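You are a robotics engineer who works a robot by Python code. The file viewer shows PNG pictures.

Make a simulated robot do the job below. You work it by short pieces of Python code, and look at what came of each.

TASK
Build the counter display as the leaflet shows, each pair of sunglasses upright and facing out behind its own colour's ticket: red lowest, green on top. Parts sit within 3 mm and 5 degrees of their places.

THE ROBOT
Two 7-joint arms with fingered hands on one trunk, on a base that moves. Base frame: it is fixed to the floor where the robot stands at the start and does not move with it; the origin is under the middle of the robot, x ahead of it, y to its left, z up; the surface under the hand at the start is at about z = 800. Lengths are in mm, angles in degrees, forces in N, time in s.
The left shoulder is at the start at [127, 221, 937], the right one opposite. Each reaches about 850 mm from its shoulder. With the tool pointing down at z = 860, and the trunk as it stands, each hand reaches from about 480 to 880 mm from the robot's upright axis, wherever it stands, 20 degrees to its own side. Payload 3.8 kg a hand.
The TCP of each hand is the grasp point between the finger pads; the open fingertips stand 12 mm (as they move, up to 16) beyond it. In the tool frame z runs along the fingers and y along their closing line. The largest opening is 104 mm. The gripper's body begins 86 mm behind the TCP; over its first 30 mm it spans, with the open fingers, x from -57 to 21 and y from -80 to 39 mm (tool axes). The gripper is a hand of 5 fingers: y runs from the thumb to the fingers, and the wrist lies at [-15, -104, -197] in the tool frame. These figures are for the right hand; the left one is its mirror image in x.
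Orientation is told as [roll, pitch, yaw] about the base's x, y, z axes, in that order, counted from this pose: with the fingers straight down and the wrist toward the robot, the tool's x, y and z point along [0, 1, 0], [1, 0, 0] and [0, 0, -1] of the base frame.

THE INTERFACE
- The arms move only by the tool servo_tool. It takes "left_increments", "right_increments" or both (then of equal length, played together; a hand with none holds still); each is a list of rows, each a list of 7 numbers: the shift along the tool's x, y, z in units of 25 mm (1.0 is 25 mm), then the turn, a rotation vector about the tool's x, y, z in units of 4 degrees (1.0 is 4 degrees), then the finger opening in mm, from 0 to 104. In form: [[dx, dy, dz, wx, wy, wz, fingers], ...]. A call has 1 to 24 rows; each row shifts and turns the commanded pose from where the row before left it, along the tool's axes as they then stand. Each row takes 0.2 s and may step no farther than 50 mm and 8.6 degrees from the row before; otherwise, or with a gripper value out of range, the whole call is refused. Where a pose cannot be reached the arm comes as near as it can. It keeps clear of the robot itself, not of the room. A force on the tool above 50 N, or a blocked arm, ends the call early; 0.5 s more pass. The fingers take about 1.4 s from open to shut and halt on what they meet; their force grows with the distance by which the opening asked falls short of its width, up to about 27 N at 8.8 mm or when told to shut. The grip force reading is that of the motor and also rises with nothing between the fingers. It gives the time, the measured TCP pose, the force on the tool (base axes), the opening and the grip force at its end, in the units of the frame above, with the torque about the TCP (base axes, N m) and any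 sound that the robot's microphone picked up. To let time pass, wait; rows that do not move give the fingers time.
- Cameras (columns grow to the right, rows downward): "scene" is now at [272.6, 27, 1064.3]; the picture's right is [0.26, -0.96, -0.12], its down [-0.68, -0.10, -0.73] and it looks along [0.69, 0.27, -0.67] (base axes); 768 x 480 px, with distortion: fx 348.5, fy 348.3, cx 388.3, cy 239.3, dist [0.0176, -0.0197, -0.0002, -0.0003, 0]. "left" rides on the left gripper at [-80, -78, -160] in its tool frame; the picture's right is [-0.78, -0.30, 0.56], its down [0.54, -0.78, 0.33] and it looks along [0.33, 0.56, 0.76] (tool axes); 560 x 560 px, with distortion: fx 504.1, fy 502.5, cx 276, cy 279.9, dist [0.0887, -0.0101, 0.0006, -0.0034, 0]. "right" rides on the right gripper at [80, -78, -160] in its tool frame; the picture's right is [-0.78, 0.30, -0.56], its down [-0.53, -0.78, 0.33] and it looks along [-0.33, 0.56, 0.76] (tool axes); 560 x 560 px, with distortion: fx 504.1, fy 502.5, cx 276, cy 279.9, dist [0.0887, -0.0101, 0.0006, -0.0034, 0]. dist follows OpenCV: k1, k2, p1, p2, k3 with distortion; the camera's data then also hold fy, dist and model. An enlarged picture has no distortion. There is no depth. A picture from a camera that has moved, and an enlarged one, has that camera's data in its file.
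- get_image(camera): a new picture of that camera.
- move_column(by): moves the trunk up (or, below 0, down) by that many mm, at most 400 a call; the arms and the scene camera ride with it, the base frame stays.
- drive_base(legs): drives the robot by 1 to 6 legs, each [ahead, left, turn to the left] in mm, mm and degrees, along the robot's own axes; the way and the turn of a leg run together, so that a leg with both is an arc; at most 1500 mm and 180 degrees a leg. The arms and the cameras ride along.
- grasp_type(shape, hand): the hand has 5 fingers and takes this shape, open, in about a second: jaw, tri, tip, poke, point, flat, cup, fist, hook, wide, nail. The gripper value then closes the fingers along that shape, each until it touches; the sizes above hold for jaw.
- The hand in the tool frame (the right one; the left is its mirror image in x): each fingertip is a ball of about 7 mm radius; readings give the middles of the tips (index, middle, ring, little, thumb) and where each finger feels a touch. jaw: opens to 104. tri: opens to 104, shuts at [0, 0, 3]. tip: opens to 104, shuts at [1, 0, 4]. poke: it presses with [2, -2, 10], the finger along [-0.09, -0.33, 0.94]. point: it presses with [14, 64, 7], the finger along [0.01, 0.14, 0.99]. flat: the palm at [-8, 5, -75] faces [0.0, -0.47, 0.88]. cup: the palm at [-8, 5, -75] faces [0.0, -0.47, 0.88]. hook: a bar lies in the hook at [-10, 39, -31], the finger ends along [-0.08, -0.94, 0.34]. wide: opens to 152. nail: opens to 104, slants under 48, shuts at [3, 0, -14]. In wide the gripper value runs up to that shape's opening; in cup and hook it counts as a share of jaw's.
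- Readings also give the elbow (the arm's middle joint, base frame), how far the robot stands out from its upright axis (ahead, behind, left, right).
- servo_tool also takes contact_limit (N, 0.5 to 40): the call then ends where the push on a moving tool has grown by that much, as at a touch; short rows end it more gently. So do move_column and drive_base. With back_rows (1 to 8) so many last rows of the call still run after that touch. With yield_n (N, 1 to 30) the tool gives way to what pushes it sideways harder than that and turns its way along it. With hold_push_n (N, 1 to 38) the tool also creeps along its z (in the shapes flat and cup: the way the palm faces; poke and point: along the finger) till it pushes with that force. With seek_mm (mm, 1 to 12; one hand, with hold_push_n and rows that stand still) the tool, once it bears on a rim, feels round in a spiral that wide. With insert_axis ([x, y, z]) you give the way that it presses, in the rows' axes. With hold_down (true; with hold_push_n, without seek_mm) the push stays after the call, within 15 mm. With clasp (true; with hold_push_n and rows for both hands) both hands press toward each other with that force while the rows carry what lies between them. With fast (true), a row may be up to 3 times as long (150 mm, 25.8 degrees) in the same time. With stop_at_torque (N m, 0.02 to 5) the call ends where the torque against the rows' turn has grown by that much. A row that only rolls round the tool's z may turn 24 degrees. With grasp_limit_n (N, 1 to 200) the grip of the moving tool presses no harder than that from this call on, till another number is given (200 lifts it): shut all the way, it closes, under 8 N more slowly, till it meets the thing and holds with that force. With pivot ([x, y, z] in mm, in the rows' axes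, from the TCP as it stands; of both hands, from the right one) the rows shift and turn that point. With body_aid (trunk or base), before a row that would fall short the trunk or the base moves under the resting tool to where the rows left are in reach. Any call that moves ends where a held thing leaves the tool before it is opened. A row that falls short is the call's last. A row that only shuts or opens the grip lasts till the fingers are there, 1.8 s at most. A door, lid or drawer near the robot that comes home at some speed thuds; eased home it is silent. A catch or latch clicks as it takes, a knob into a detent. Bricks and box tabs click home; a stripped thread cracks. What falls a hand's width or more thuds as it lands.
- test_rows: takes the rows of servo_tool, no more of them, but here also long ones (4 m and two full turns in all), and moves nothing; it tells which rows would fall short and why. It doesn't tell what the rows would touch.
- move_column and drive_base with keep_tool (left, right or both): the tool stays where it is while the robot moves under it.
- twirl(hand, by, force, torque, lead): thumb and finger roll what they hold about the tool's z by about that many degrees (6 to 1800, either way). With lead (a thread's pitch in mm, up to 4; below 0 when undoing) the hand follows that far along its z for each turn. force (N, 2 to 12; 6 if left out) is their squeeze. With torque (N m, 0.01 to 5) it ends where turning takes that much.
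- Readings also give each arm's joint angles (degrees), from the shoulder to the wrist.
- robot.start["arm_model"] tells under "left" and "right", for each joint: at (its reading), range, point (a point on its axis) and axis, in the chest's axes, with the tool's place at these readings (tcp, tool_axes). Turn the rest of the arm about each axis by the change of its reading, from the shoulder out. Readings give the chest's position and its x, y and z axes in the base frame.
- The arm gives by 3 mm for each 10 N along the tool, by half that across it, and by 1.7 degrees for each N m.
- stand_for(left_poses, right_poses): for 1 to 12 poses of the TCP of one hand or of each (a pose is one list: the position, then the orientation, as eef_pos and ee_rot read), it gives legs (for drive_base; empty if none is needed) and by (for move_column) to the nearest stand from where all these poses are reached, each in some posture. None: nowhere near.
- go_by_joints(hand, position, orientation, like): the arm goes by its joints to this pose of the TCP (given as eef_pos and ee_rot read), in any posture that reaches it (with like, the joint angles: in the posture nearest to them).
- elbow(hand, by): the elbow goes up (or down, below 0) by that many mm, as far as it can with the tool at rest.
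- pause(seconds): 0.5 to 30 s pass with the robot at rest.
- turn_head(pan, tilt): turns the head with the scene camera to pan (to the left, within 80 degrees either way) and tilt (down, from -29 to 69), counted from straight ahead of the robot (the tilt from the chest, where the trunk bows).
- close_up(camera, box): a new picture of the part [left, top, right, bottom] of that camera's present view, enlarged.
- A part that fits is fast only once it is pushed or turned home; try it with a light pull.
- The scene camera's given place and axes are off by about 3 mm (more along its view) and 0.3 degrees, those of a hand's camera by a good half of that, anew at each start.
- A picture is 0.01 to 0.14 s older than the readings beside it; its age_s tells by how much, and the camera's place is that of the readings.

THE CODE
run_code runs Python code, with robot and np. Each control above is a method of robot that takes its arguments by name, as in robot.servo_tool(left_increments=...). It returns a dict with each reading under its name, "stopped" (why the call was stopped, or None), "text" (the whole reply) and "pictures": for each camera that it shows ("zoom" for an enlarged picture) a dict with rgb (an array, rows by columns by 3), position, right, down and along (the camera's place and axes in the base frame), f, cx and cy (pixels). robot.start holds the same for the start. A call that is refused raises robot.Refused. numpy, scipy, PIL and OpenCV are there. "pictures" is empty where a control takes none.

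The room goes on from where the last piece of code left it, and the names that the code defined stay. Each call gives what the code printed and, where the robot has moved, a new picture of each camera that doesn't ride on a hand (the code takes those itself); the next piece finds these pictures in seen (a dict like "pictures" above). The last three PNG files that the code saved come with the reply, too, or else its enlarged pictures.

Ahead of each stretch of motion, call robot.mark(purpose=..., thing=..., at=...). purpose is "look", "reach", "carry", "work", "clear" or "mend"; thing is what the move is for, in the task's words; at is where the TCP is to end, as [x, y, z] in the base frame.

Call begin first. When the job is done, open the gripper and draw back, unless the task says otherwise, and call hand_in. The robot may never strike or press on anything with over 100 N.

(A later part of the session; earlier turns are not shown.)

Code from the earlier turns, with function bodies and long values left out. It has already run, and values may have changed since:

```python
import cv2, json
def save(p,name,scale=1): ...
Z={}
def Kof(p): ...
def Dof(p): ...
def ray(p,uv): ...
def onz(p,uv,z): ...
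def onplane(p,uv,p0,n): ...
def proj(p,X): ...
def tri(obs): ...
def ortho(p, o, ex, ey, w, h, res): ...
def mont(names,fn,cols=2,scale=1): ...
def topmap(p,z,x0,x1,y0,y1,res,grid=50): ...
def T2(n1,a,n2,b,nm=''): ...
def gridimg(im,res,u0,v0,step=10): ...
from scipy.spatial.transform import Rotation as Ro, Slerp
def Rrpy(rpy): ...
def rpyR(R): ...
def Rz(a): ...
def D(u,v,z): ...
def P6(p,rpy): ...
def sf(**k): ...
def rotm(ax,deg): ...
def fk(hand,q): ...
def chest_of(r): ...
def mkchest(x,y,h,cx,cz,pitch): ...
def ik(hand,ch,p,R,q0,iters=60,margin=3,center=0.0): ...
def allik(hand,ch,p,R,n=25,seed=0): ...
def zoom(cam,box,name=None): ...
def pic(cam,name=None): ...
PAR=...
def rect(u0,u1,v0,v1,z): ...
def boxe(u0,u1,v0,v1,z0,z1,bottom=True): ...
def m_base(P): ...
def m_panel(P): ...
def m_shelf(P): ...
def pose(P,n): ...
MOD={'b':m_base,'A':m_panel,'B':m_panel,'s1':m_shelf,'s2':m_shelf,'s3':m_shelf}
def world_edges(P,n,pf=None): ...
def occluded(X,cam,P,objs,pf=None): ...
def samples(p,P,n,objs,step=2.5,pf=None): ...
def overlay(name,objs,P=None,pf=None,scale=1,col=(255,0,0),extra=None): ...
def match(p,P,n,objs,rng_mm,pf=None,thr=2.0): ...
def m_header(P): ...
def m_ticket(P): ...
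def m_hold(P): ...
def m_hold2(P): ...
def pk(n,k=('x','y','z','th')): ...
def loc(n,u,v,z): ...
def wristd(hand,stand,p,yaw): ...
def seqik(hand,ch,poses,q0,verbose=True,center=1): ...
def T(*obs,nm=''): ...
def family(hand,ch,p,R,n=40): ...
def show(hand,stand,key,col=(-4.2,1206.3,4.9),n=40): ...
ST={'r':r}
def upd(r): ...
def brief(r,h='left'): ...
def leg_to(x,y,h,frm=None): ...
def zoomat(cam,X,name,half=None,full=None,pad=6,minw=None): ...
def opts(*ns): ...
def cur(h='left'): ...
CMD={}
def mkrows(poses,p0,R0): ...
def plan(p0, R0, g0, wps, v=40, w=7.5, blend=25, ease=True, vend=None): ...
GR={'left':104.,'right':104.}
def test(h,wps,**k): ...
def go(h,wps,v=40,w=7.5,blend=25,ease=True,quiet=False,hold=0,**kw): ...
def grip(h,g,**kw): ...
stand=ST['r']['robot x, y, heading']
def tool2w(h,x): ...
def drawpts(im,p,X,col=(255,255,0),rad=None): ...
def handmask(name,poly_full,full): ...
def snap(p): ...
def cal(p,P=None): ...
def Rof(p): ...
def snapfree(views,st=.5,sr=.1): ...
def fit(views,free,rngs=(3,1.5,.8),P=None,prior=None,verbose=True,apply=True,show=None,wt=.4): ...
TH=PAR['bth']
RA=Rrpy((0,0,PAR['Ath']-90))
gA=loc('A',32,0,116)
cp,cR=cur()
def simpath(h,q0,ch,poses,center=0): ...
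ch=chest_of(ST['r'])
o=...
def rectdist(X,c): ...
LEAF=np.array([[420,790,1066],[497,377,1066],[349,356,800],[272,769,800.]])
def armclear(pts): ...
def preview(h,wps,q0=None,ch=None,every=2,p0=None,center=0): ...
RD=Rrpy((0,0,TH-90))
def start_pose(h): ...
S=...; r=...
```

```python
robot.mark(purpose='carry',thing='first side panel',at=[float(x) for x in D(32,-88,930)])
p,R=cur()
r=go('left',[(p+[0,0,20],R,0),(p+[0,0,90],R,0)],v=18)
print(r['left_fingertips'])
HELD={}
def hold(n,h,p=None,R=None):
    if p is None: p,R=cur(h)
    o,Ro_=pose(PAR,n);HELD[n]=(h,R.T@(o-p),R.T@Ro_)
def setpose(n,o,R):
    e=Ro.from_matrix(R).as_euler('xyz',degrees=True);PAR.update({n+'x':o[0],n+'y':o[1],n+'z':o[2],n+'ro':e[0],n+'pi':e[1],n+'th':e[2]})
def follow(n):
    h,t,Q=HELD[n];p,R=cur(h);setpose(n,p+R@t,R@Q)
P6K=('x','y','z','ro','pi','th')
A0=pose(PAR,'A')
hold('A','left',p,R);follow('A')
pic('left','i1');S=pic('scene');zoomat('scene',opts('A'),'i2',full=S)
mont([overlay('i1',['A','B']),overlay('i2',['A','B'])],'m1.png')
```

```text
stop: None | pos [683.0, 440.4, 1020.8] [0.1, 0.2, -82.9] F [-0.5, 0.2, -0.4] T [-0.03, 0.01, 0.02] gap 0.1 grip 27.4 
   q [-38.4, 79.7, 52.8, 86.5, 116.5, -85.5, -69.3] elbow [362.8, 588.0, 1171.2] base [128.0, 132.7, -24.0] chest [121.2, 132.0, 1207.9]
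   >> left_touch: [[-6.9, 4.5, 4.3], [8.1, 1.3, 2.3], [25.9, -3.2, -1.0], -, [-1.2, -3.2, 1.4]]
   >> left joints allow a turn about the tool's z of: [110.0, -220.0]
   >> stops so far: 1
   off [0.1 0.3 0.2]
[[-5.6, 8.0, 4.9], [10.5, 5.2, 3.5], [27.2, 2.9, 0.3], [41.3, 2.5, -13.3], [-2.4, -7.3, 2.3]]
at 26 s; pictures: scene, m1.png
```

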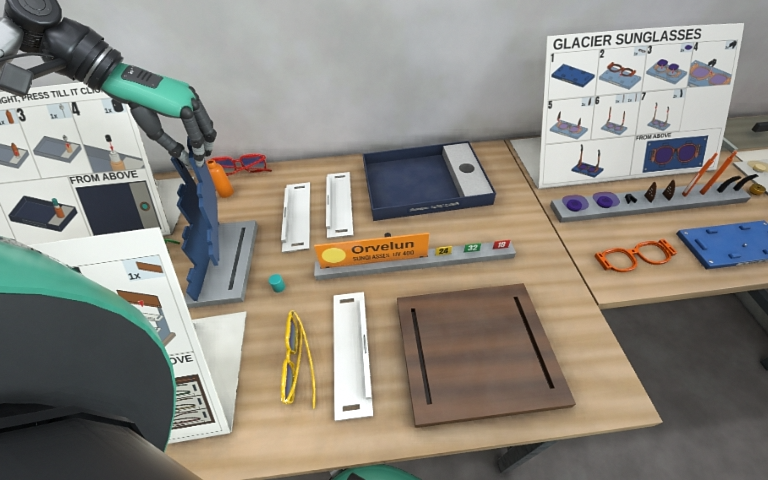

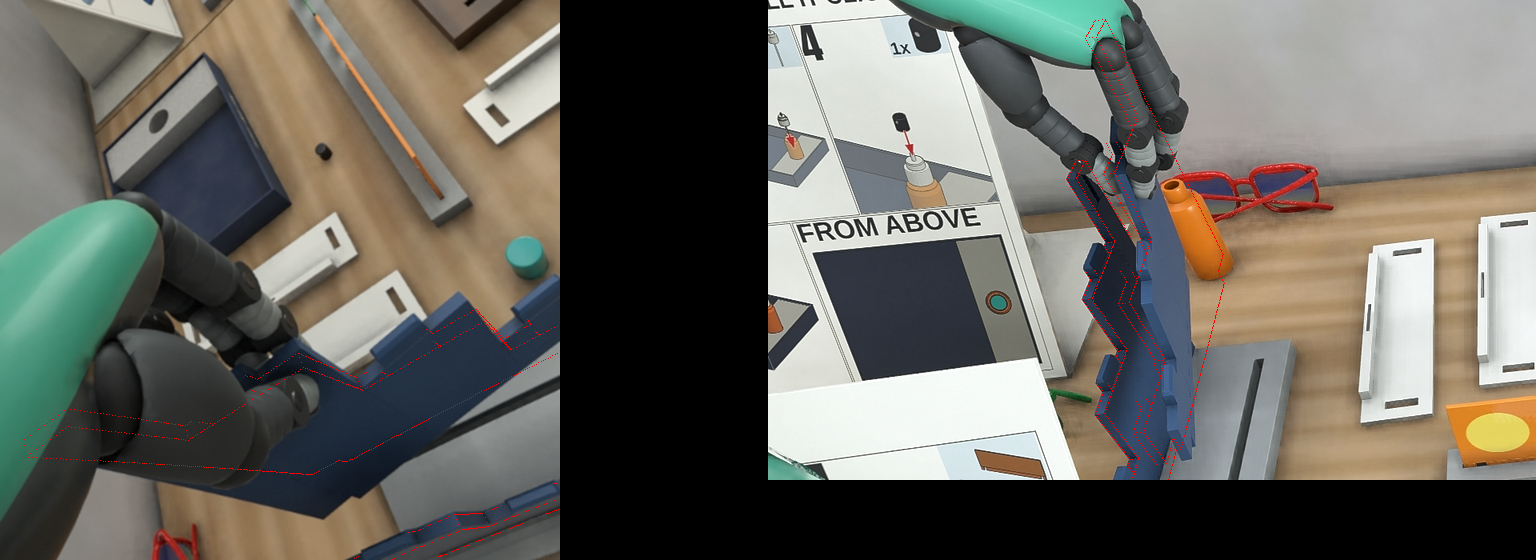

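```python
HPC=[(0,250),(100,190),(150,190),(255,255),(305,320),(305,340),(270,365),(265,380),(305,370),(325,400),(300,440),(250,480),(200,495),(150,485),(110,470),(60,560),(0,560)]
handmask('i1',HPC,Z['i1'])
def escore(names,n,P,occ=()):
    sc=0
    for nm in names:
        p=Z[nm]
        if 'dt' not in p:
            g=cv2.GaussianBlur(p['rgb'],(0,0),1.0);e=cv2.Canny(g,12,30);p['dt']=cv2.distanceTransform(255-e,cv2.DIST_L2,3)
        idx,ts=samples(p,P,n,[n]+list(occ),step=4)
        if len(idx)==0: return 1e9
        E=world_edges(P,n);X=E[idx,0]+(E[idx,1]-E[idx,0])*ts[:,None];uv=proj(cal(p,P),X).astype(int)
        d=np.minimum(p['dt'][uv[:,1],uv[:,0]],10)
        if 'mask' in p: d=d[~p['mask'][uv[:,1],uv[:,0]]]
        sc+=d.mean()
    return sc
def search(names,n,pivot,grids,occ=()):
    o,R=pose(PAR,n);best=[];import itertools
    for a in itertools.product(*grids):
        dR=R@Ro.from_euler('xyz',a,degrees=True).as_matrix()@R.T;setpose(n,pivot+dR@(o-pivot),dR@R)
        best.append((escore(names,n,PAR,occ),a))
    best.sort();print(best[:3]);a=best[0][1]
    dR=R@Ro.from_euler('xyz',a,degrees=True).as_matrix()@R.T;setpose(n,pivot+dR@(o-pivot),dR@R)
search(['i1','i2'],'A',cur()[0]-[0,0,3],[np.arange(-12,13,1.5),[-2,0,2],np.arange(6,19,1.5)])
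vs=[('i1',['A','B'],[]),('i2',['A','B'],['q2'])];SP=snapfree(vs)
fit(vs,pk('A',P6K)+list(SP),prior=SP,rngs=(4,2,1))
mont([overlay('i1',['A','B']),overlay('i2',['A','B'])],'m1.png')
```

```text
[(np.float32(3.9173057), (np.float64(6.0), -2, np.float64(12.0))), (np.float32(4.1166396), (np.float64(6.0), 0, np.float64(12.0))), (np.float32(4.5747504), (np.float64(6.0), -2, np.float64(10.5)))]
Ax=652.17(0.21) Ay=442.90(0.10) Az=903.86(0.20) Aro=7.19(0.06) Api=-2.96(0.12) Ath=19.34(0.06)
i1/A:141,0.15 i1/B:79,0.17 i2/A:228,0.16 i2/B:183,0.13
at 26 s; pictures: m1.png
```

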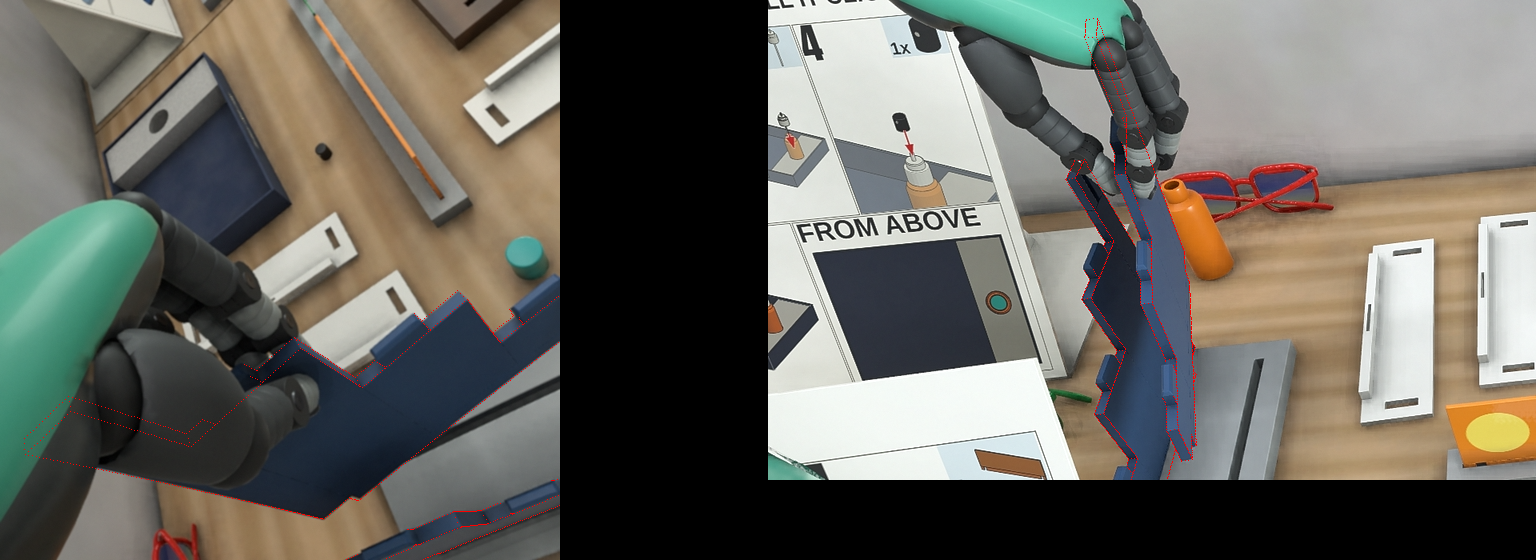

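```python
hold('A','left')
def toolfor(n,o,R):
    h,t,Q=HELD[n];Rt=R@Q.T;return np.array(o)-Rt@t,Rt
BZ=PAR['bz']
p,R=cur()
pt,Rt=toolfor('A',D(0,-88,BZ+26),Rz(TH));print(pt,rpyR(Rt))
wps=[(p+[-15,-50,25],R,0),(np.r_[pt[:2]+[15,60],1035],Rt,0),(pt+[0,0,25],Rt,0),(pt,Rt,0)]
test('left',wps+[(pt-[0,0,26],Rt,0)])
q=preview('left',wps,center=.3)
show('left',stand,('plR',pt,Rt),n=60)
```

```text
[515.4 -77.9 956.5] [ -1.3  -7.5 -95. ]
test: every row is in reach
left fingertips at the last pose, as now bent (base frame): [[508.0, -87.0, 929.0], [525.0, -85.0, 930.0], [542.0, -84.0, 932.0], [557.0, -84.0, 945.0], [514.0, -71.0, 930.0]]
[ 673.  406. 1037.] [-17.  75.  39.  93. 110. -90. -60.] e0 elb [ 365.  579. 1144.] [121.  97. 103. 102.]
[ 649.  333. 1044.] [-12.  75.  33. 105. 109. -85. -50.] e0 elb [ 371.  576. 1140.] [115.  96. 103. 101.]
[ 623.  257. 1042.] [ -2.  79.  18. 113. 111. -76. -42.] e0 elb [ 386.  571. 1154.] [115. 105. 112. 109.]
[ 598.  182. 1040.] [ 29.  74. -13. 119. 104. -73. -32.] e0 elb [ 418.  547. 1137.] [ 85.  84. 100.  85.]
[ 572.  107. 1038.] [ 46.  64. -32. 121.  96. -72. -22.] e0 elb [ 455.  506. 1116.] [53. 53. 87. 53.]
[ 547.   32. 1036.] [ 59.  54. -47. 120.  89. -68. -14.] e0 elb [ 489.  456. 1112.] [46. 46. 87. 46.]
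[ 525.  -38. 1017.] [ 66.  44. -59. 115.  82. -63.  -8.] e0 elb [ 511.  402. 1108.] [ 46.  46. 111.  46.]
[515. -78. 957.] [ 63.  38. -65. 110.  74. -58.  -8.] e0 elb [ 509.  372. 1083.] [ 22.  22. 121.  22.]
left [128.0, 132.7, -24.0] plR 18
     [ 131.   21. -142.  110.   -3.    8.  115.] [ 505.  300. 1347.]
     [ 129.   23. -140.  110.  159.   -8.  -48.] [ 510.  308. 1339.]
     [ 121.   29. -131.  110.  -61.   14.  165.] [ 525.  333. 1304.]
     [ 77.  40. -81. 110.  80. -48.  -4.] [ 529.  378. 1134.]
     [  47.   27.  -46.  110. -116.   72.  167.] [ 474.  346. 1016.]
     [ 34.  12. -30. 110.  51. -87. -22.] [418. 297. 964.]
     [  23.  -18.  -11.  110. -156.  105.  135.] [314. 187. 949.]
at 26 s; pictures: scene
```

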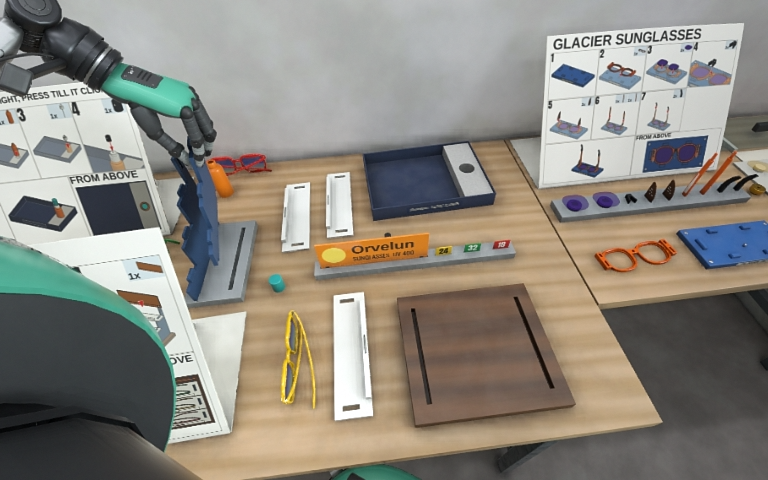

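```python
ch=chest_of(ST['r']);q0=np.array(ST['r']['left_joint angles'])
def jpreview(h,q0,q1,n=None,ch=None,N=9):
    ch=ch or chest_of(ST['r'])
    for t in np.linspace(0,1,N):
        P,R,pts,_=fk(h,q0+(q1-q0)*t);P=ch[1]@P+ch[0];R=ch[1]@R;pts=pts@ch[1].T+ch[0];s=''
        if n:
            E=np.array(MOD[n](PAR)[0]).reshape(-1,3);X=(E@HELD[n][2].T+HELD[n][1])@R.T+P;s='part %s %s'%(np.round(X.min(0)),np.round(X.max(0)))
        print(np.round(P),np.round(rpyR(R)),'elb',np.round(pts[3]),armclear(pts),s)
pm=np.array([590,170,1060.])
for like in([110,90,-100,119,100,-70,-30],[125,80,-120,119,100,-60,-30]):
    q1,e,pts=ik('left',ch,pm,Rt,like);print(q1,e);jpreview('left',q0,q1,'A')
    preview('left',[(pt+[0,0,35],Rt,0),(pt-[0,0,26],Rt,0)],q0=q1)
```

```text
[110.   84.1 -99.6 117.1 124.4 -60.7 -44.4] 0.0077004269274973
[ 682.  440. 1019.] [  0.   0. -83.] elb [ 361.  586. 1171.] [142. 115. 118. 118.] part [562. 405. 887.] [ 741.  476. 1083.]
[ 684.  386. 1018.] [ -0.  -3. -86.] elb [ 374.  579. 1164.] [129. 107. 112. 110.] part [562. 352. 887.] [ 744.  414. 1082.]
[ 681.  335. 1023.] [ -0.  -5. -88.] elb [ 388.  572. 1163.] [120. 104. 113. 107.] part [558. 303. 892.] [ 742.  355. 1086.]
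[ 672.  289. 1030.] [  0.  -6. -91.] elb [ 401.  565. 1166.] [117. 107. 119. 109.] part [549. 261. 900.] [ 735.  304. 1094.]
[ 660.  251. 1039.] [  0.  -7. -93.] elb [ 411.  559. 1173.] [119. 114. 127. 116.] part [536. 226. 909.] [ 723.  262. 1103.]
[ 644.  220. 1047.] [  0.  -7. -95.] elb [ 418.  555. 1183.] [126. 123. 137. 124.] part [519. 199. 917.] [ 707.  230. 1111.]
[ 627.  198. 1053.] [  0.  -7. -96.] elb [ 422.  554. 1195.] [135. 134. 146. 135.] part [502. 178. 923.] [ 690.  206. 1117.]
[ 609.  182. 1057.] [ -0.  -7. -96.] elb [ 422.  554. 1206.] [146. 145. 155. 145.] part [483. 162. 929.] [ 670.  190. 1120.]
[ 590.  170. 1060.] [ -1.  -7. -95.] elb [ 419.  556. 1215.] [156. 154. 161. 155.] part [463. 149. 933.] [ 650.  179. 1122.]
[ 580.  136. 1051.] [ 109.   80. -101.  119.  122.  -56.  -40.] e0 elb [ 436.  542. 1219.] [156. 156. 161. 156.]
[ 559.   69. 1032.] [ 108.   69. -103.  120.  115.  -47.  -29.] e0 elb [ 474.  503. 1228.] [161. 161. 163. 158.]
[ 539.    1. 1013.] [ 107.   56. -105.  117.  107.  -39.  -17.] e0 elb [ 508.  449. 1236.] [166. 166. 169. 162.]
[519. -65. 993.] [ 106.   43. -107.  112.  100.  -34.   -6.] e0 elb [ 531.  384. 1241.] [169. 176. 192. 174.]
[515. -78. 931.] [ 100.   38. -112.  108.   92.  -27.   -3.] e0 elb [ 538.  361. 1218.] [152. 157. 178. 155.]
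[ 125.5   83.5 -115.9  117.1  126.1  -59.4  -45.5] 0.0024187567542906623
[ 682.  440. 1019.] [  0.   0. -83.] elb [ 361.  586. 1171.] [142. 115. 118. 118.] part [562. 405. 887.] [ 741.  476. 1083.]
[ 684.  383. 1017.] [ -0.  -3. -86.] elb [ 375.  578. 1163.] [128. 105. 111. 109.] part [562. 348. 886.] [ 745.  409. 1081.]
[ 681.  328. 1022.] [ -0.  -6. -89.] elb [ 391.  570. 1162.] [118. 103. 112. 106.] part [558. 297. 892.] [ 743.  347. 1085.]
[ 672.  280. 1031.] [  0.  -7. -92.] elb [ 405.  562. 1166.] [115. 107. 119. 109.] part [548. 253. 901.] [ 735.  293. 1094.]
[ 658.  241. 1040.] [  1.  -7. -95.] elb [ 416.  556. 1175.] [119. 115. 129. 116.] part [534. 218. 910.] [ 722.  250. 1104.]
[ 642.  212. 1048.] [  1.  -7. -96.] elb [ 423.  552. 1188.] [128. 127. 141. 127.] part [518. 192. 918.] [ 706.  219. 1112.]
[ 625.  191. 1054.] [  0.  -7. -97.] elb [ 425.  551. 1201.] [140. 139. 151. 140.] part [500. 174. 924.] [ 688.  199. 1118.]
[ 608.  178. 1058.] [ -0.  -7. -96.] elb [ 423.  553. 1214.] [153. 152. 160. 152.] part [482. 160. 929.] [ 670.  186. 1121.]
[ 590.  170. 1060.] [ -1.  -7. -95.] elb [ 418.  556. 1224.] [164. 162. 167. 162.] part [463. 149. 933.] [ 650.  179. 1122.]
[ 580.  136. 1051.] [ 124.   79. -117.  119.  125.  -54.  -42.] e0 elb [ 435.  542. 1234.] [171. 169. 172. 167.]
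[ 559.   69. 1032.] [ 122.   67. -118.  120.  121.  -42.  -32.] e0 elb [ 472.  500. 1255.] [186. 182. 178. 173.]
[ 539.    1. 1013.] [ 120.   53. -120.  117.  116.  -33.  -22.] e0 elb [ 505.  441. 1274.] [197. 195. 195. 188.]
[519. -65. 993.] [ 118.   38. -121.  112.  111.  -25.  -11.] e0 elb [ 524.  371. 1287.] [205. 217. 224. 212.]
[515. -78. 931.] [ 113.   32. -126.  108.  105.  -16.   -8.] e0 elb [ 533.  338. 1269.] [195. 204. 214. 201.]
at 26 s; pictures: none, as the robot has not moved
```

```python
p,R=cur()
r=go('left',[(p+[-3,-25,25],R,0)])
q1,e,pts=ik('left',ch,pm,Rt,[112,90,-102,119,100,-70,-30])
r=upd(robot.go_by_joints(hand='left',position=[float(x) for x in pm],orientation=[float(x) for x in rpyR(Rt)],like=[float(x) for x in q1]));brief(r)
if not r['stopped'] and r['left_joint angles'][0]>90:
    r=go('left',[(pt+[8,30,45],Rt,0),(pt,Rt,0)])
    follow('A');pic('left','j1');handmask('j1',HPC,Z['j1']);S=pic('scene');zoomat('scene',np.vstack([opts('A'),D(-90,-88,815),D(90,-88,815)]),'j2',full=S)
    mont([overlay('j1',['A','b']),overlay('j2',['A','b'])],'m1.png')
```

```text
stop: None | pos [677.5, 416.0, 1047.1] [0.1, 0.3, -82.9] F [-0.6, -0.1, -1.0] T [0.02, 0.02, -0.01] gap 0.1 grip 26.8 
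   q [-36.6, 80.5, 54.6, 90.6, 116.1, -86.6, -63.3] elbow [365.7, 586.6, 1176.3] base [128.0, 132.7, -24.0] chest [122.3, 131.1, 1208.4]
   >> left_touch: [[-7.0, 3.8, 3.4], [9.1, 1.0, 2.2], [26.4, -1.6, -0.8], -, [-1.3, -2.6, 2.0]]
   >> left joints allow a turn about the tool's z of: [110.0, -220.0]
   >> stops so far: 1
   off [-2.5  0.6  1.3]
stop: None | pos [589.9, 171.8, 1058.9] [-1.0, -7.2, -95.0] F [-0.7, -0.4, -0.1] T [0.04, 0.03, -0.02] gap 0.1 grip 27.1 
   q [98.7, 84.1, -88.5, 117.3, 123.1, -61.2, -44.1] elbow [418.0, 557.3, 1213.2] base [128.0, 132.7, -24.0] chest [121.5, 131.5, 1211.8]
   >> left_touch: [[-6.8, 4.0, 4.2], [10.9, 1.1, 3.2], [27.4, -1.3, -0.4], [41.9, -2.0, -12.6], [0.2, -3.8, 3.4]]
   >> stops so far: 1
stop: None | pos [517.8, -80.2, 959.7] [-1.4, -7.6, -95.1] F [0.6, 0.2, -0.1] T [0.03, -0.02, -0.01] gap 0.1 grip 26.9 
   q [93.3, 40.3, -99.7, 108.8, 89.8, -35.8, -4.1] elbow [536.2, 370.8, 1197.7] base [128.0, 132.7, -24.0] chest [121.3, 131.4, 1211.9]
   >> left_touch: [[-6.1, 2.1, 3.8], [10.9, 0.8, 2.9], [26.7, -1.1, 0.0], [41.9, -1.9, -12.6], [0.6, -4.2, 3.1]]
   >> left joints allow a turn about the tool's z of: [170.0, -160.0]
   >> stops so far: 1
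   off [ 2.4 -2.3  3.2]
at 34 s; pictures: scene, m1.png
```

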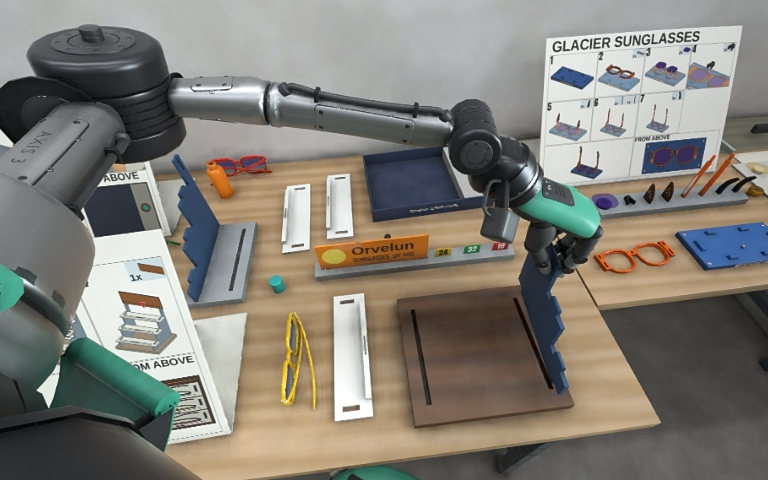

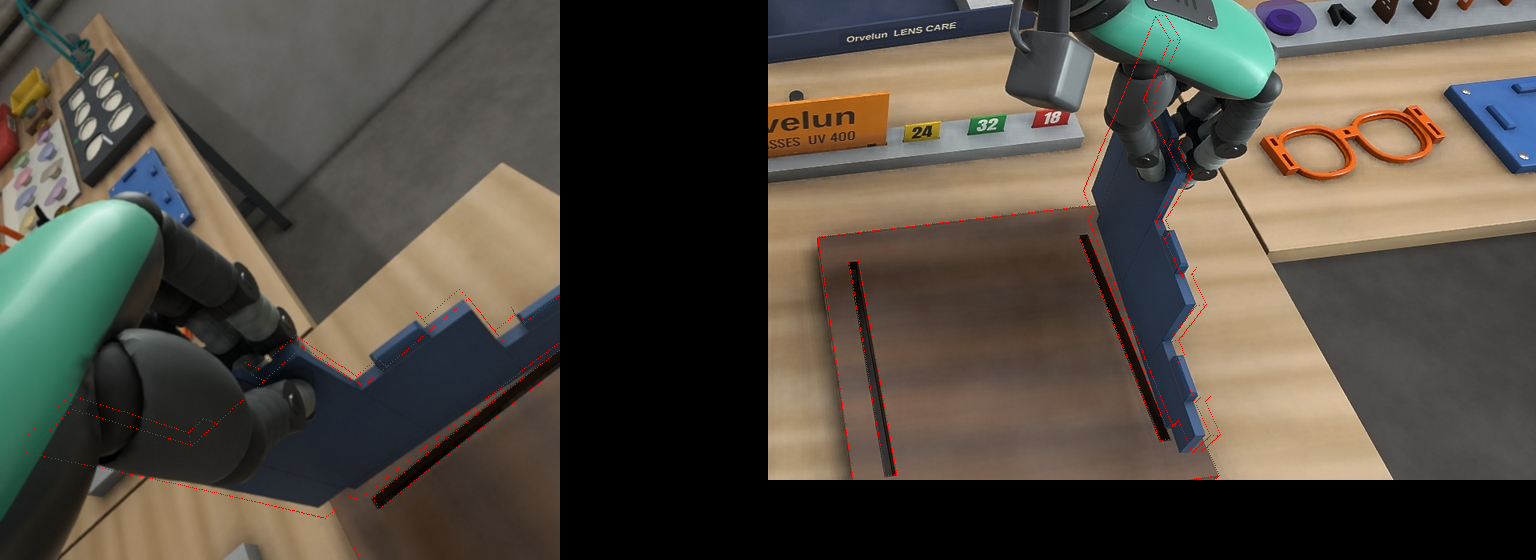

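```python
search(['j1','j2'],'A',cur()[0]-[0,0,3],[np.arange(-6,4,1.5),[-3,-1.5,0,1.5],np.arange(-9,1,1.5)],occ=['b'])
vs=[('j1',['A','b'],[]),('j2',['A','b'],[])];SP=snapfree(vs)
fit(vs,pk('A',P6K)+list(SP),prior=SP,rngs=(4,2,1),show=lambda k:True)
def indisp(n):
    o,R=pose(PAR,n);ob,Rb=pose(PAR,'b');t=Rb.T@(o-ob);e=Ro.from_matrix(Rb.T@R).as_euler('xyz',degrees=True);print(n,'in display frame',np.round(t,2).tolist(),np.round(e,2).tolist());return t,e
indisp('A');hold('A','left')
mont([overlay('j1',['A','b']),overlay('j2',['A','b'])],'m1.png')
```

```text
[(np.float32(3.9857788), (np.float64(-1.5), -1.5, np.float64(-4.5))), (np.float32(4.0783124), (np.float64(-1.5), -1.5, np.float64(-3.0))), (np.float32(4.179003), (np.float64(-1.5), -3, np.float64(-3.0)))]
Ax=484.34(0.23) Ay=-86.77(0.18) Az=843.93(0.44) Aro=-1.90(0.07) Api=0.51(0.11) Ath=2.87(0.07) n15tx=0.54(0.32) n15ty=-0.23(0.32) n15tz=-0.07(0.42) n15rx=0.04(0.06) n15ry=0.07(0.06) n15rz=-0.02(0.06) n14tx=0.30(0.39) n14ty=-0.09(0.42) n14tz=0.47(0.29) n14rx=-0.01(0.04) n14ry=0.02(0.04) n14rz=-0.03(0.04)
j1/A:133,0.16 j1/b:49,0.17 j2/A:239,0.25 j2/b:178,0.08
A in display frame [2.28, -90.83, 29.4] [-1.9, 0.51, -4.51]
at 34 s; pictures: m1.png
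```

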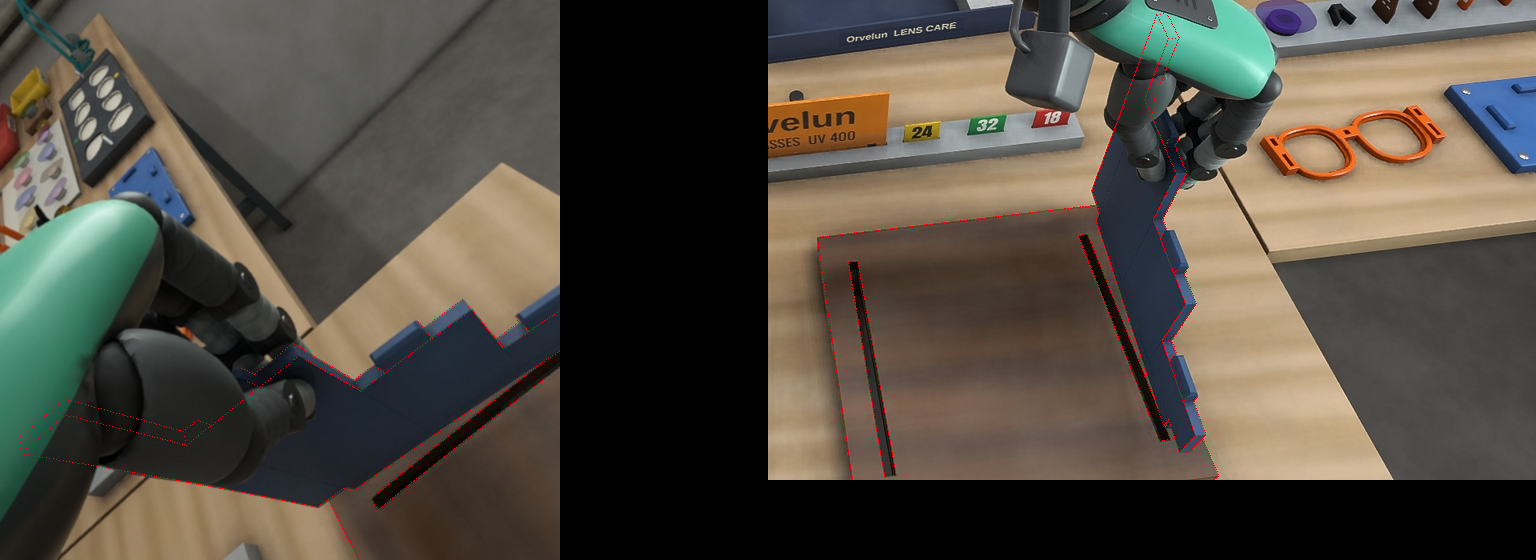

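```python
def look_held(n,ref,h='left',extra=(),free=(),rngs=(3,1.5,.8),focus=None,hfocus=None,occ=(),tag='k',img=True):
    follow(n);F=pic(h,tag+'1');poly=HPC if h=='left' else [(552-x,y) for x,y in HPC]
    handmask(tag+'1',poly,F);S=pic('scene')
    X=opts(n) if focus is None else focus
    zoomat('scene',X,tag+'2',full=S)
    if hfocus is None: zoom(h,[260,280,560,560] if h=='left' else [0,280,300,560],tag+'3')
    else: zoomat(h,hfocus,tag+'3',full=F)
    handmask(tag+'3',poly,F)
    vs=[(tag+k,[n]+list(ref),list(occ)) for k in '123'];SP=snapfree(vs)
    fit(vs,pk(n,P6K)+list(free)+list(SP),prior=SP,rngs=rngs);hold(n,h);t=indisp(n)
    if img: mont([overlay(tag+'3',[n]+list(ref)+list(occ)),overlay(tag+'2',[n]+list(ref)+list(occ))],'m1.png')
    return t
pt,Rt=toolfor('A',D(0,-88,BZ+16),Rz(TH))
r=go('left',[(pt,Rt,0)],v=8,w=3,hold=2)
look_held('A',['b'],free=['gL','gH'])
```

```text
stop: None | pos [514.0, -78.9, 946.6] [-1.4, -6.2, -90.6] F [0.2, -0.4, -0.2] T [0.01, 0.0, 0.0] gap 0.1 grip 27.5 
   q [93.7, 39.7, -101.9, 110.7, 80.5, -35.5, 8.3] elbow [536.3, 368.2, 1200.3] base [128.0, 132.7, -24.0] chest [121.4, 131.4, 1211.8]
   >> left_touch: [[-5.7, 3.1, 3.4], [10.8, 1.0, 3.5], [26.6, -1.2, -0.1], [41.7, -1.9, -13.3], [0.8, -2.9, 2.3]]
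   >> left joints allow a turn about the tool's z of: [170.0, -160.0]
   >> stops so far: 1
   off [-0.   0.1 -0.1]
Ax=479.73(0.18) Ay=-85.32(0.13) Az=830.89(0.34) Aro=-0.20(0.07) Api=0.74(0.07) Ath=7.52(0.05) gL=146.52(0.41) gH=9.52(0.22)
k1/A:142,0.14 k1/b:28,0.23 k2/A:251,0.16 k2/b:150,0.07 k3/A:141,0.11 k3/b:30,0.03
A in display frame [-2.1, -88.81, 16.36] [-0.2, 0.74, 0.13]
at 35 s; pictures: scene, m1.png
```

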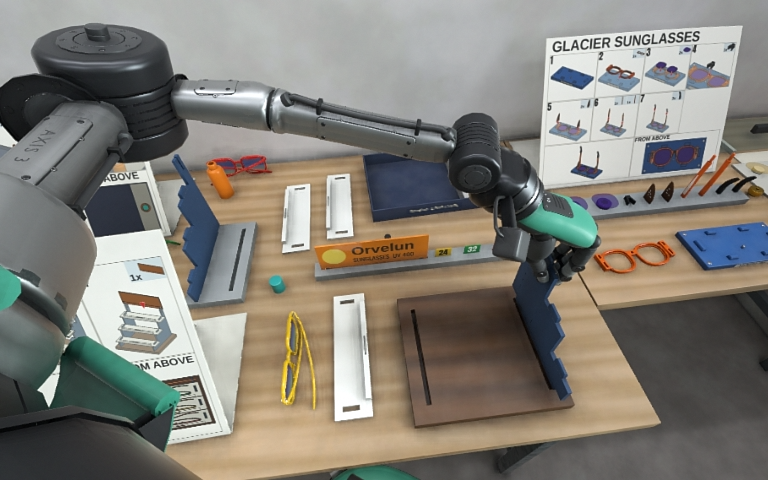

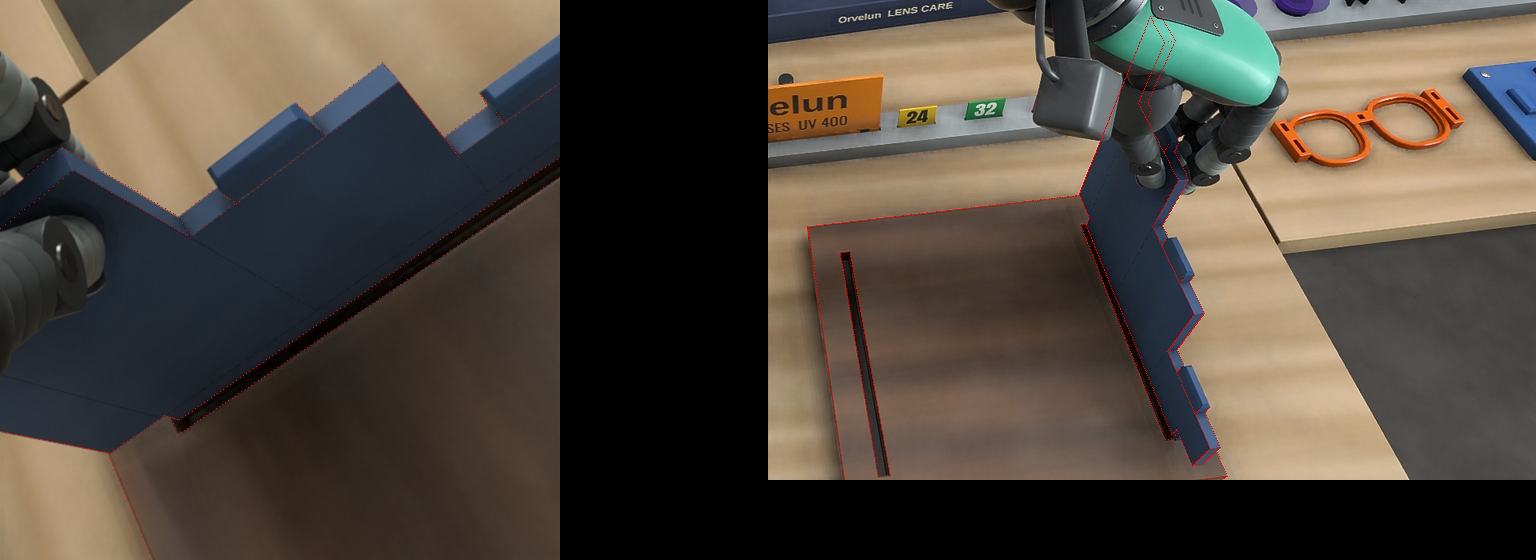

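```python
PAR.update(gL=150.,gH=10.)
zoomat('scene',[D(-78,-88,822)],'k4',minw=90);zoomat('scene',[D(78,-88,822)],'k5',minw=90);zoomat('left',[D(76,-88,822)],'k6',minw=80)
def bright(im,g=.55): return (255*(im/255.)**g).astype(np.uint8)
o,R=pose(PAR,'A')
ims=[]
for k,u in(('k4',-105),('k6',50)):
    ims.append(gridimg(bright(ortho(cal(Z[k]),o+R@[u,3,15],R[:,0],-R[:,2],55,35,12)),12,u,15,5))
mont([bright(Z['k4']['rgb']),bright(Z['k6']['rgb'])]+ims,'m1.png')
```

```text
at 35 s; pictures: m1.png
```

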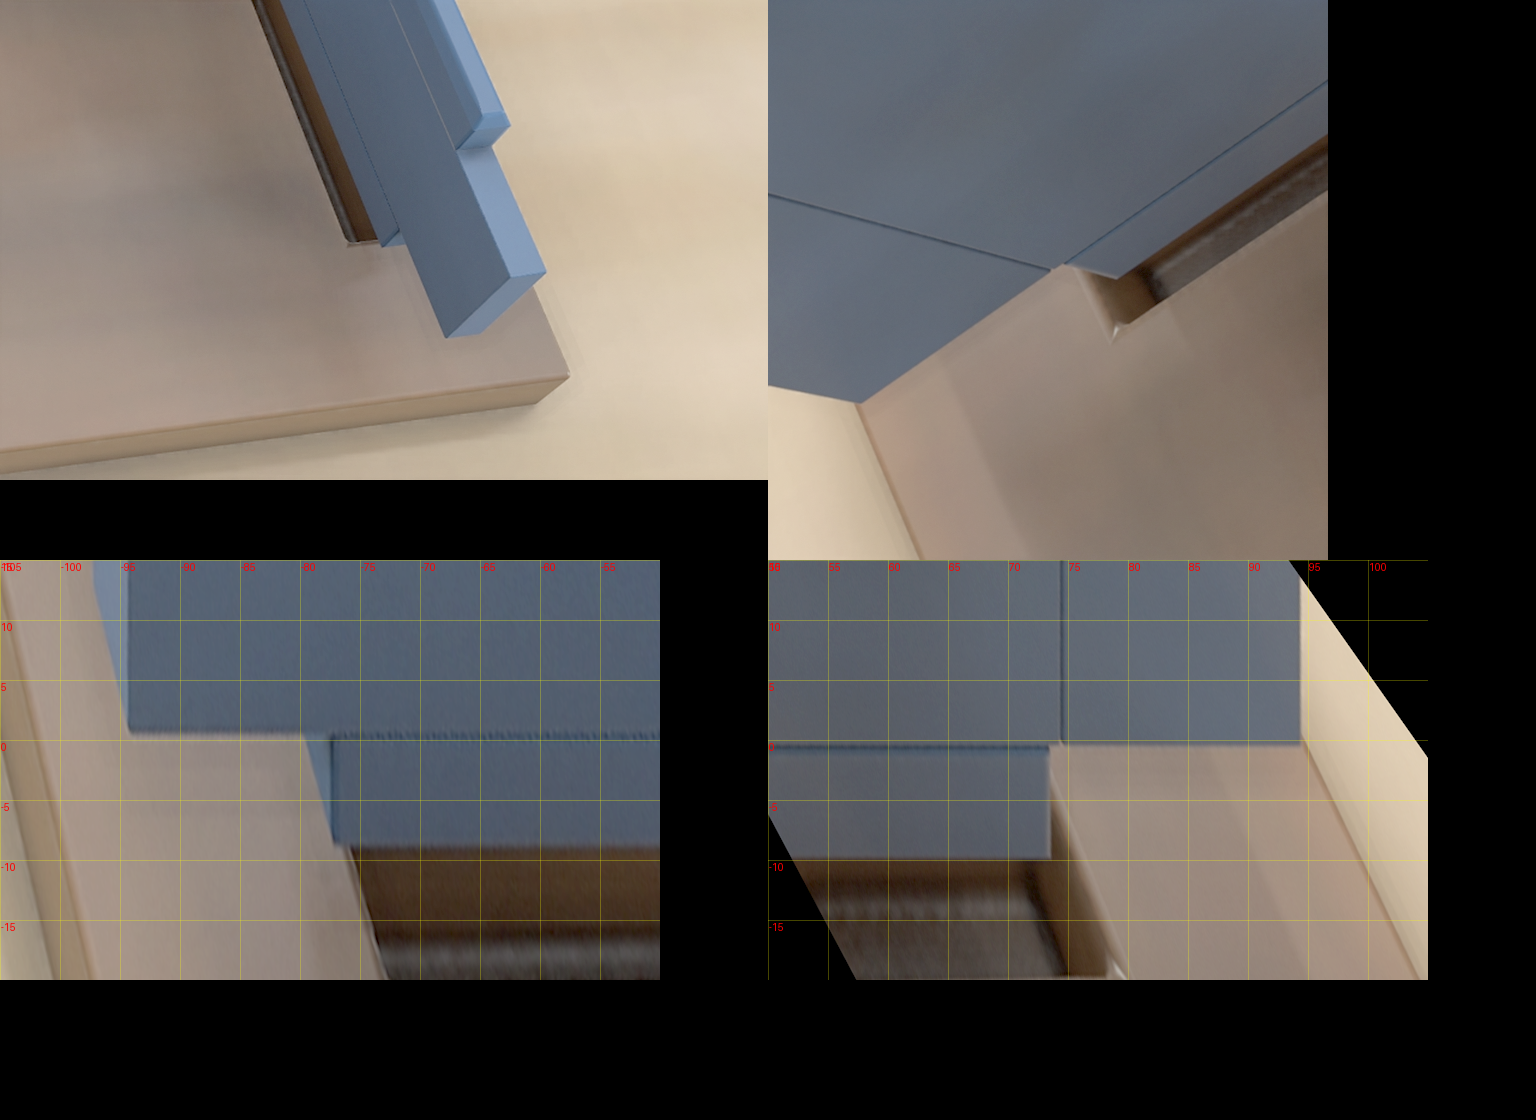

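```python
def m_panel(P):
    f=-P['pL']/2;t=P['pT']/2;d=P['pD'];E=[];B=[];g0,g1=-77.,73.
    pts=[(f,0)]
    for k in range(3):
        h=P['pH0']+k*P['pH'];pts+=[(f+k*d,h),(f+(k+1)*d,h)];B.append((f+k*d,f+(k+1)*d,-t,t,0,h))
        c=f+k*d+P['tU'];B.append((c-P['tL']/2,c+P['tL']/2,-t,t,h,h+P['tH']))
        for s in(-t,t):
            for e in(-1,1): E.append(((c+e*P['tL']/2,s,h),(c+e*P['tL']/2,s,h+P['tH']-4)))
    pts+=[(f+3*d,P['pPost']),(-f,P['pPost']),(-f,0),(g1,0),(g1,-P['gH']),(g0,-P['gH']),(g0,0)]
    B+=[(f+3*d,-f,-t,t,0,P['pPost']),(g0,g1,-t,t,-P['gH'],0)]
    for i in range(len(pts)):
        a,b=pts[i],pts[(i+1)%len(pts)]
        for s in(-t,t): E.append(((a[0],s,a[1]),(b[0],s,b[1])))
        E.append(((a[0],-t,a[1]),(a[0],t,a[1])))
    return E,B
MOD['A']=MOD['B']=m_panel;PAR.update(gH=9.5,pL=188.4,pT=6.)
vs=[(k,['A','b'],[]) for k in('k1','k2','k3','k4','k5','k6')];SP=snapfree(vs)
fit(vs,pk('A',P6K)+list(SP),prior=SP,rngs=(1.5,.8));hold('A','left');indisp('A')
pt,Rt=toolfor('A',D(2,-88,BZ+13.5),Rz(TH))
r=go('left',[(pt,Rt,0)],v=6,w=3,hold=1)
t,e=look_held('A',['b'],img=False)
if abs(t[0]-2)<.5 and abs(t[1]+88)<.45 and abs(e[2])<.3:
    p,R=cur();r=go('left',[(p-[0,0,17],R,0)],v=3,ease=False,contact_limit=5)
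    look_held('A',['b'])
```

```text
Ax=480.03(0.13) Ay=-85.53(0.11) Az=830.43(0.30) Aro=-0.21(0.05) Api=0.81(0.06) Ath=7.49(0.04)
k1/A:134,0.18 k1/b:28,0.27 k2/A:245,0.22 k2/b:150,0.10 k3/A:136,0.09 k3/b:30,0.05 k4/A:65,0.18 k4/b:31,0.06 k5/A:82,0.13 k5/b:21,0.22 k6/A:16,0.20 k6/b:7,0.12
A in display frame [-1.82, -89.04, 15.9] [-0.21, 0.81, 0.1]
stop: None | pos [515.7, -77.1, 943.3] [-0.4, -5.5, -90.6] F [0.8, -0.6, -1.1] T [-0.01, -0.01, -0.02] gap 0.1 grip 26.6 
   q [93.9, 39.4, -102.3, 110.9, 79.0, -35.9, 9.1] elbow [535.9, 367.1, 1199.0] base [128.0, 132.7, -24.0] chest [121.3, 131.2, 1211.8]
   >> left_touch: [[-5.9, 2.8, 3.8], [10.9, 1.2, 2.3], [26.6, -1.4, -0.5], [42.6, -1.1, -12.4], [0.2, -3.5, 3.7]]
   >> left joints allow a turn about the tool's z of: [170.0, -160.0]
   >> stops so far: 1
   off [-0.4  1.  -1.4]
Ax=482.85(0.19) Ay=-83.59(0.13) Az=827.78(0.35) Aro=0.10(0.06) Api=0.00(0.07) Ath=7.50(0.05)
k1/A:135,0.12 k1/b:30,0.11 k2/A:240,0.20 k2/b:154,0.09 k3/A:135,0.16 k3/b:30,0.12
A in display frame [1.22, -87.49, 13.25] [0.1, 0.0, 0.12]
at 35 s; pictures: scene, 146_zoom.png, 147_zoom.png
```

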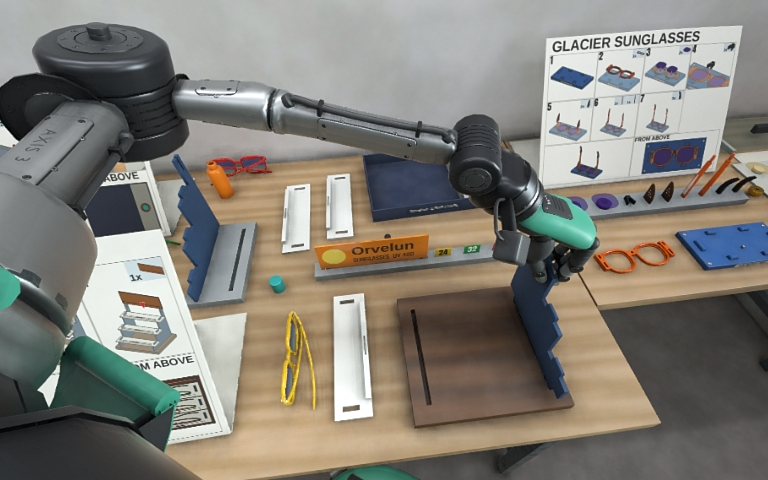

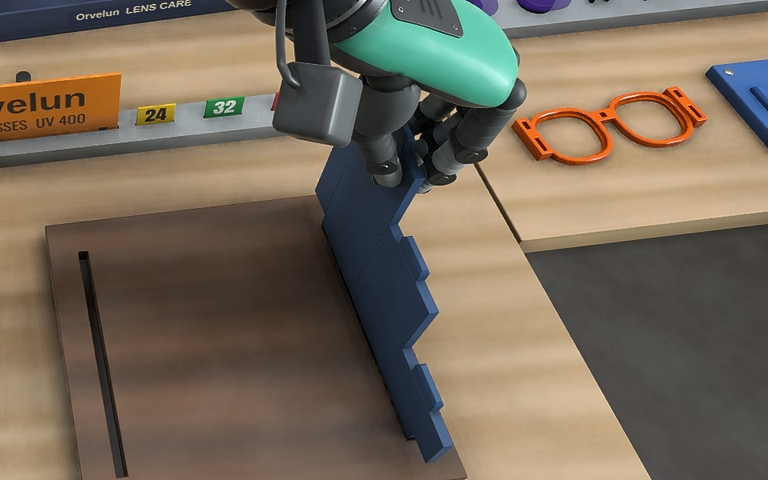

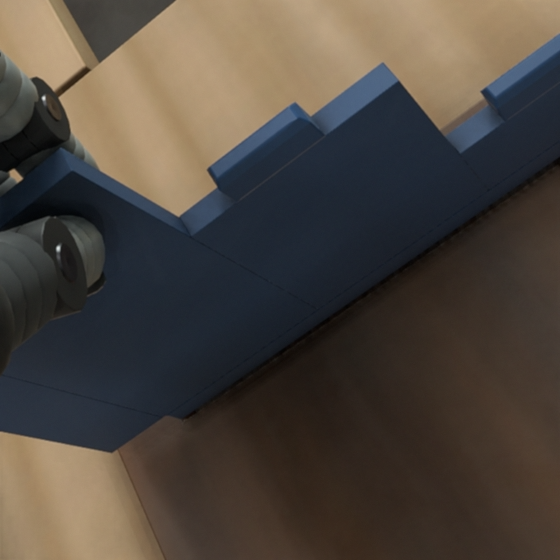

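```python
def rel(h,steps,g=None,quiet=False,**kw):
    # steps: base-frame shifts, one per row
    p,R=cur(h);g=GR[h] if g is None else g;gs=list(g) if np.ndim(g) else [g]*len(steps)
    rows=[[float(x) for x in np.r_[R.T@np.array(s,float)/25,0,0,0,gg]] for s,gg in zip(steps,gs)]
    r=upd(robot.servo_tool(**{h+'_increments':rows},**kw));GR[h]=gs[-1]
    if not quiet: brief(r,h);print('   moved',Rz(-TH)@(cur(h)[0]-p))
    return r
def dv(u,v,z): return Rz(TH)@np.array([u,v,z],float)
r=rel('left',[dv(.7,-.45,-.5)]+[dv(0,0,-2.5)]*7,contact_limit=5)
t,e=look_held('A',['b'])
```

```text
stop: stopped in row 5 (left hand): the force on the tool changed by as much as was asked; the commanded pose now lies on the row's line, as far along as the tool got | pos [515.5, -79.3, 939.6] [-0.3, -5.6, -90.7] F [-0.1, 0.8, -0.8] T [0.05, -0.01, -0.04] gap 0.1 grip 26.9 
   q [93.1, 39.2, -102.3, 110.3, 78.7, -35.6, 8.7] elbow [536.1, 367.5, 1196.1] base [128.0, 132.7, -24.0] chest [121.3, 131.5, 1211.8]
   >> left_touch: [[-4.6, 3.0, 4.6], [11.1, 0.1, 3.2], [26.9, -2.6, -0.3], [43.7, -2.9, -12.9], [1.2, -4.4, 2.9]]
   >> left joints allow a turn about the tool's z of: [170.0, -160.0]
   >> stops so far: 1
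   >> stopped in row 5 (left hand): the force on the tool changed by as much as was asked; the commanded pose now lies on the row's line, as far along as the tool got
   moved [-0.5 -2.2 -3.7]
Ax=483.36(0.21) Ay=-84.30(0.15) Az=822.25(0.39) Aro=0.21(0.07) Api=0.21(0.09) Ath=7.57(0.06)
k1/A:102,0.12 k1/b:28,0.17 k2/A:185,0.20 k2/b:153,0.10 k3/A:85,0.11 k3/b:28,0.03
A in display frame [1.64, -88.26, 7.72] [0.21, 0.21, 0.19]
at 37 s; pictures: scene, m1.png
```

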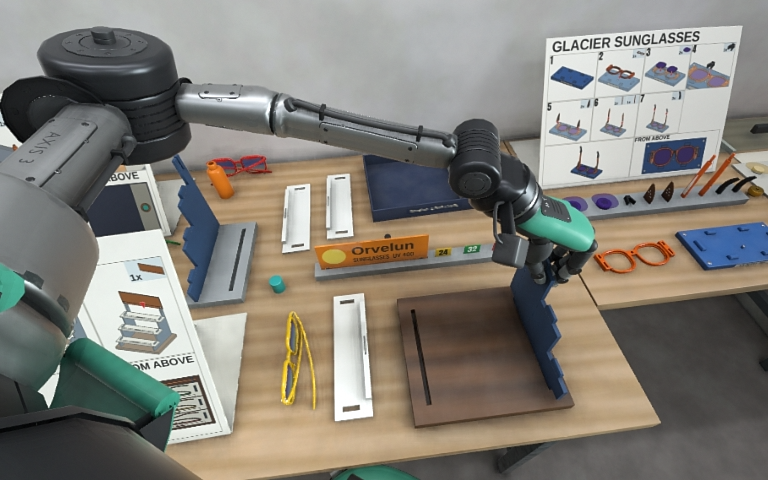

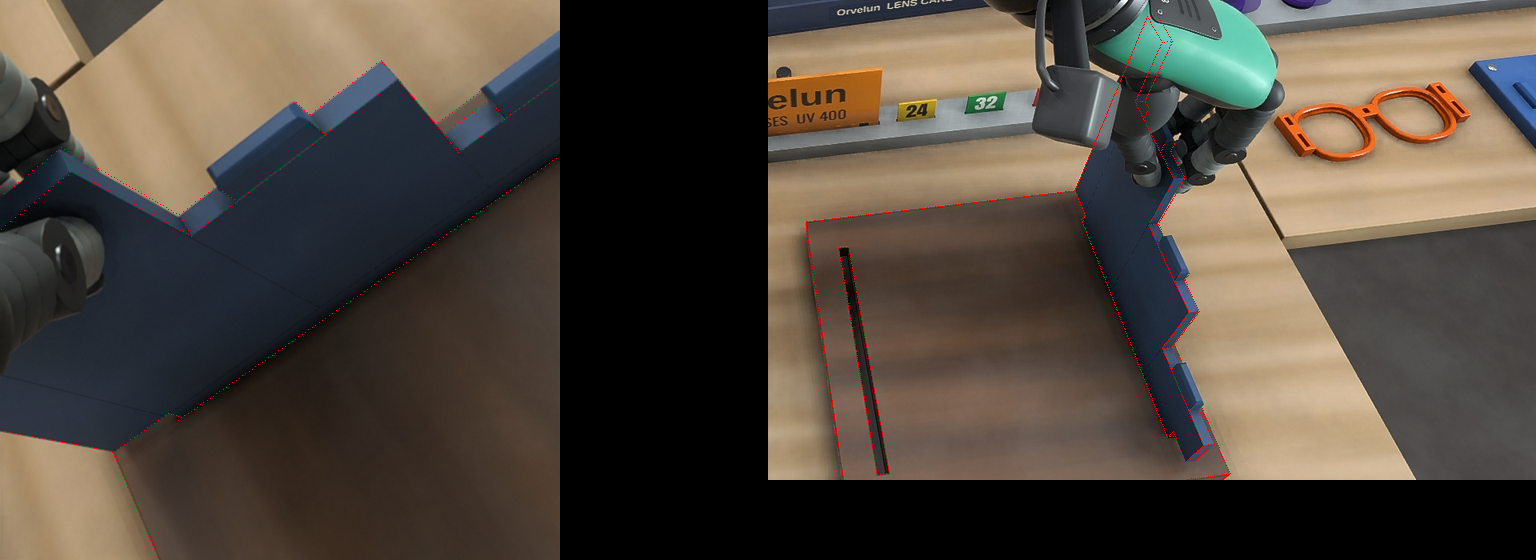

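```python
robot.mark(purpose='work',thing='first side panel, press home',at=[float(x) for x in cur()[0]-[0,0,8]])
r=rel('left',[dv(0,0,-2)]*7+[dv(0,0,0)]*2,contact_limit=15)
t,e=look_held('A',['b'],rngs=(5,3,1.5,.8))
```

```text
stop: None | pos [514.1, -79.9, 930.0] [-0.2, -5.9, -90.6] F [2.5, 1.2, 9.0] T [0.06, -0.06, -0.06] gap 0.1 grip 26.8 
   q [92.1, 38.9, -102.6, 109.9, 76.9, -34.8, 9.3] elbow [535.8, 366.5, 1189.5] base [128.0, 132.7, -24.0] chest [121.9, 133.1, 1211.8]
   >> left_touch: [[-5.1, 3.1, 4.1], [11.0, 0.4, 2.0], [26.8, -1.8, -0.2], [43.6, -3.7, -12.8], [0.6, -3.9, 2.7]]
   >> left joints allow a turn about the tool's z of: [170.0, -160.0]
   >> stops so far: 1
   moved [-1.5 -0.4 -9.6]
Ax=482.87(0.18) Ay=-84.17(0.14) Az=814.85(0.45) Aro=0.42(0.13) Api=0.37(0.12) Ath=7.51(0.06)
k1/A:106,0.13 k1/b:31,0.20 k2/A:199,0.20 k2/b:167,0.07 k3/A:104,0.14 k3/b:34,0.07
A in display frame [1.16, -88.06, 0.32] [0.42, 0.37, 0.12]
at 39 s; pictures: scene, m1.png
```

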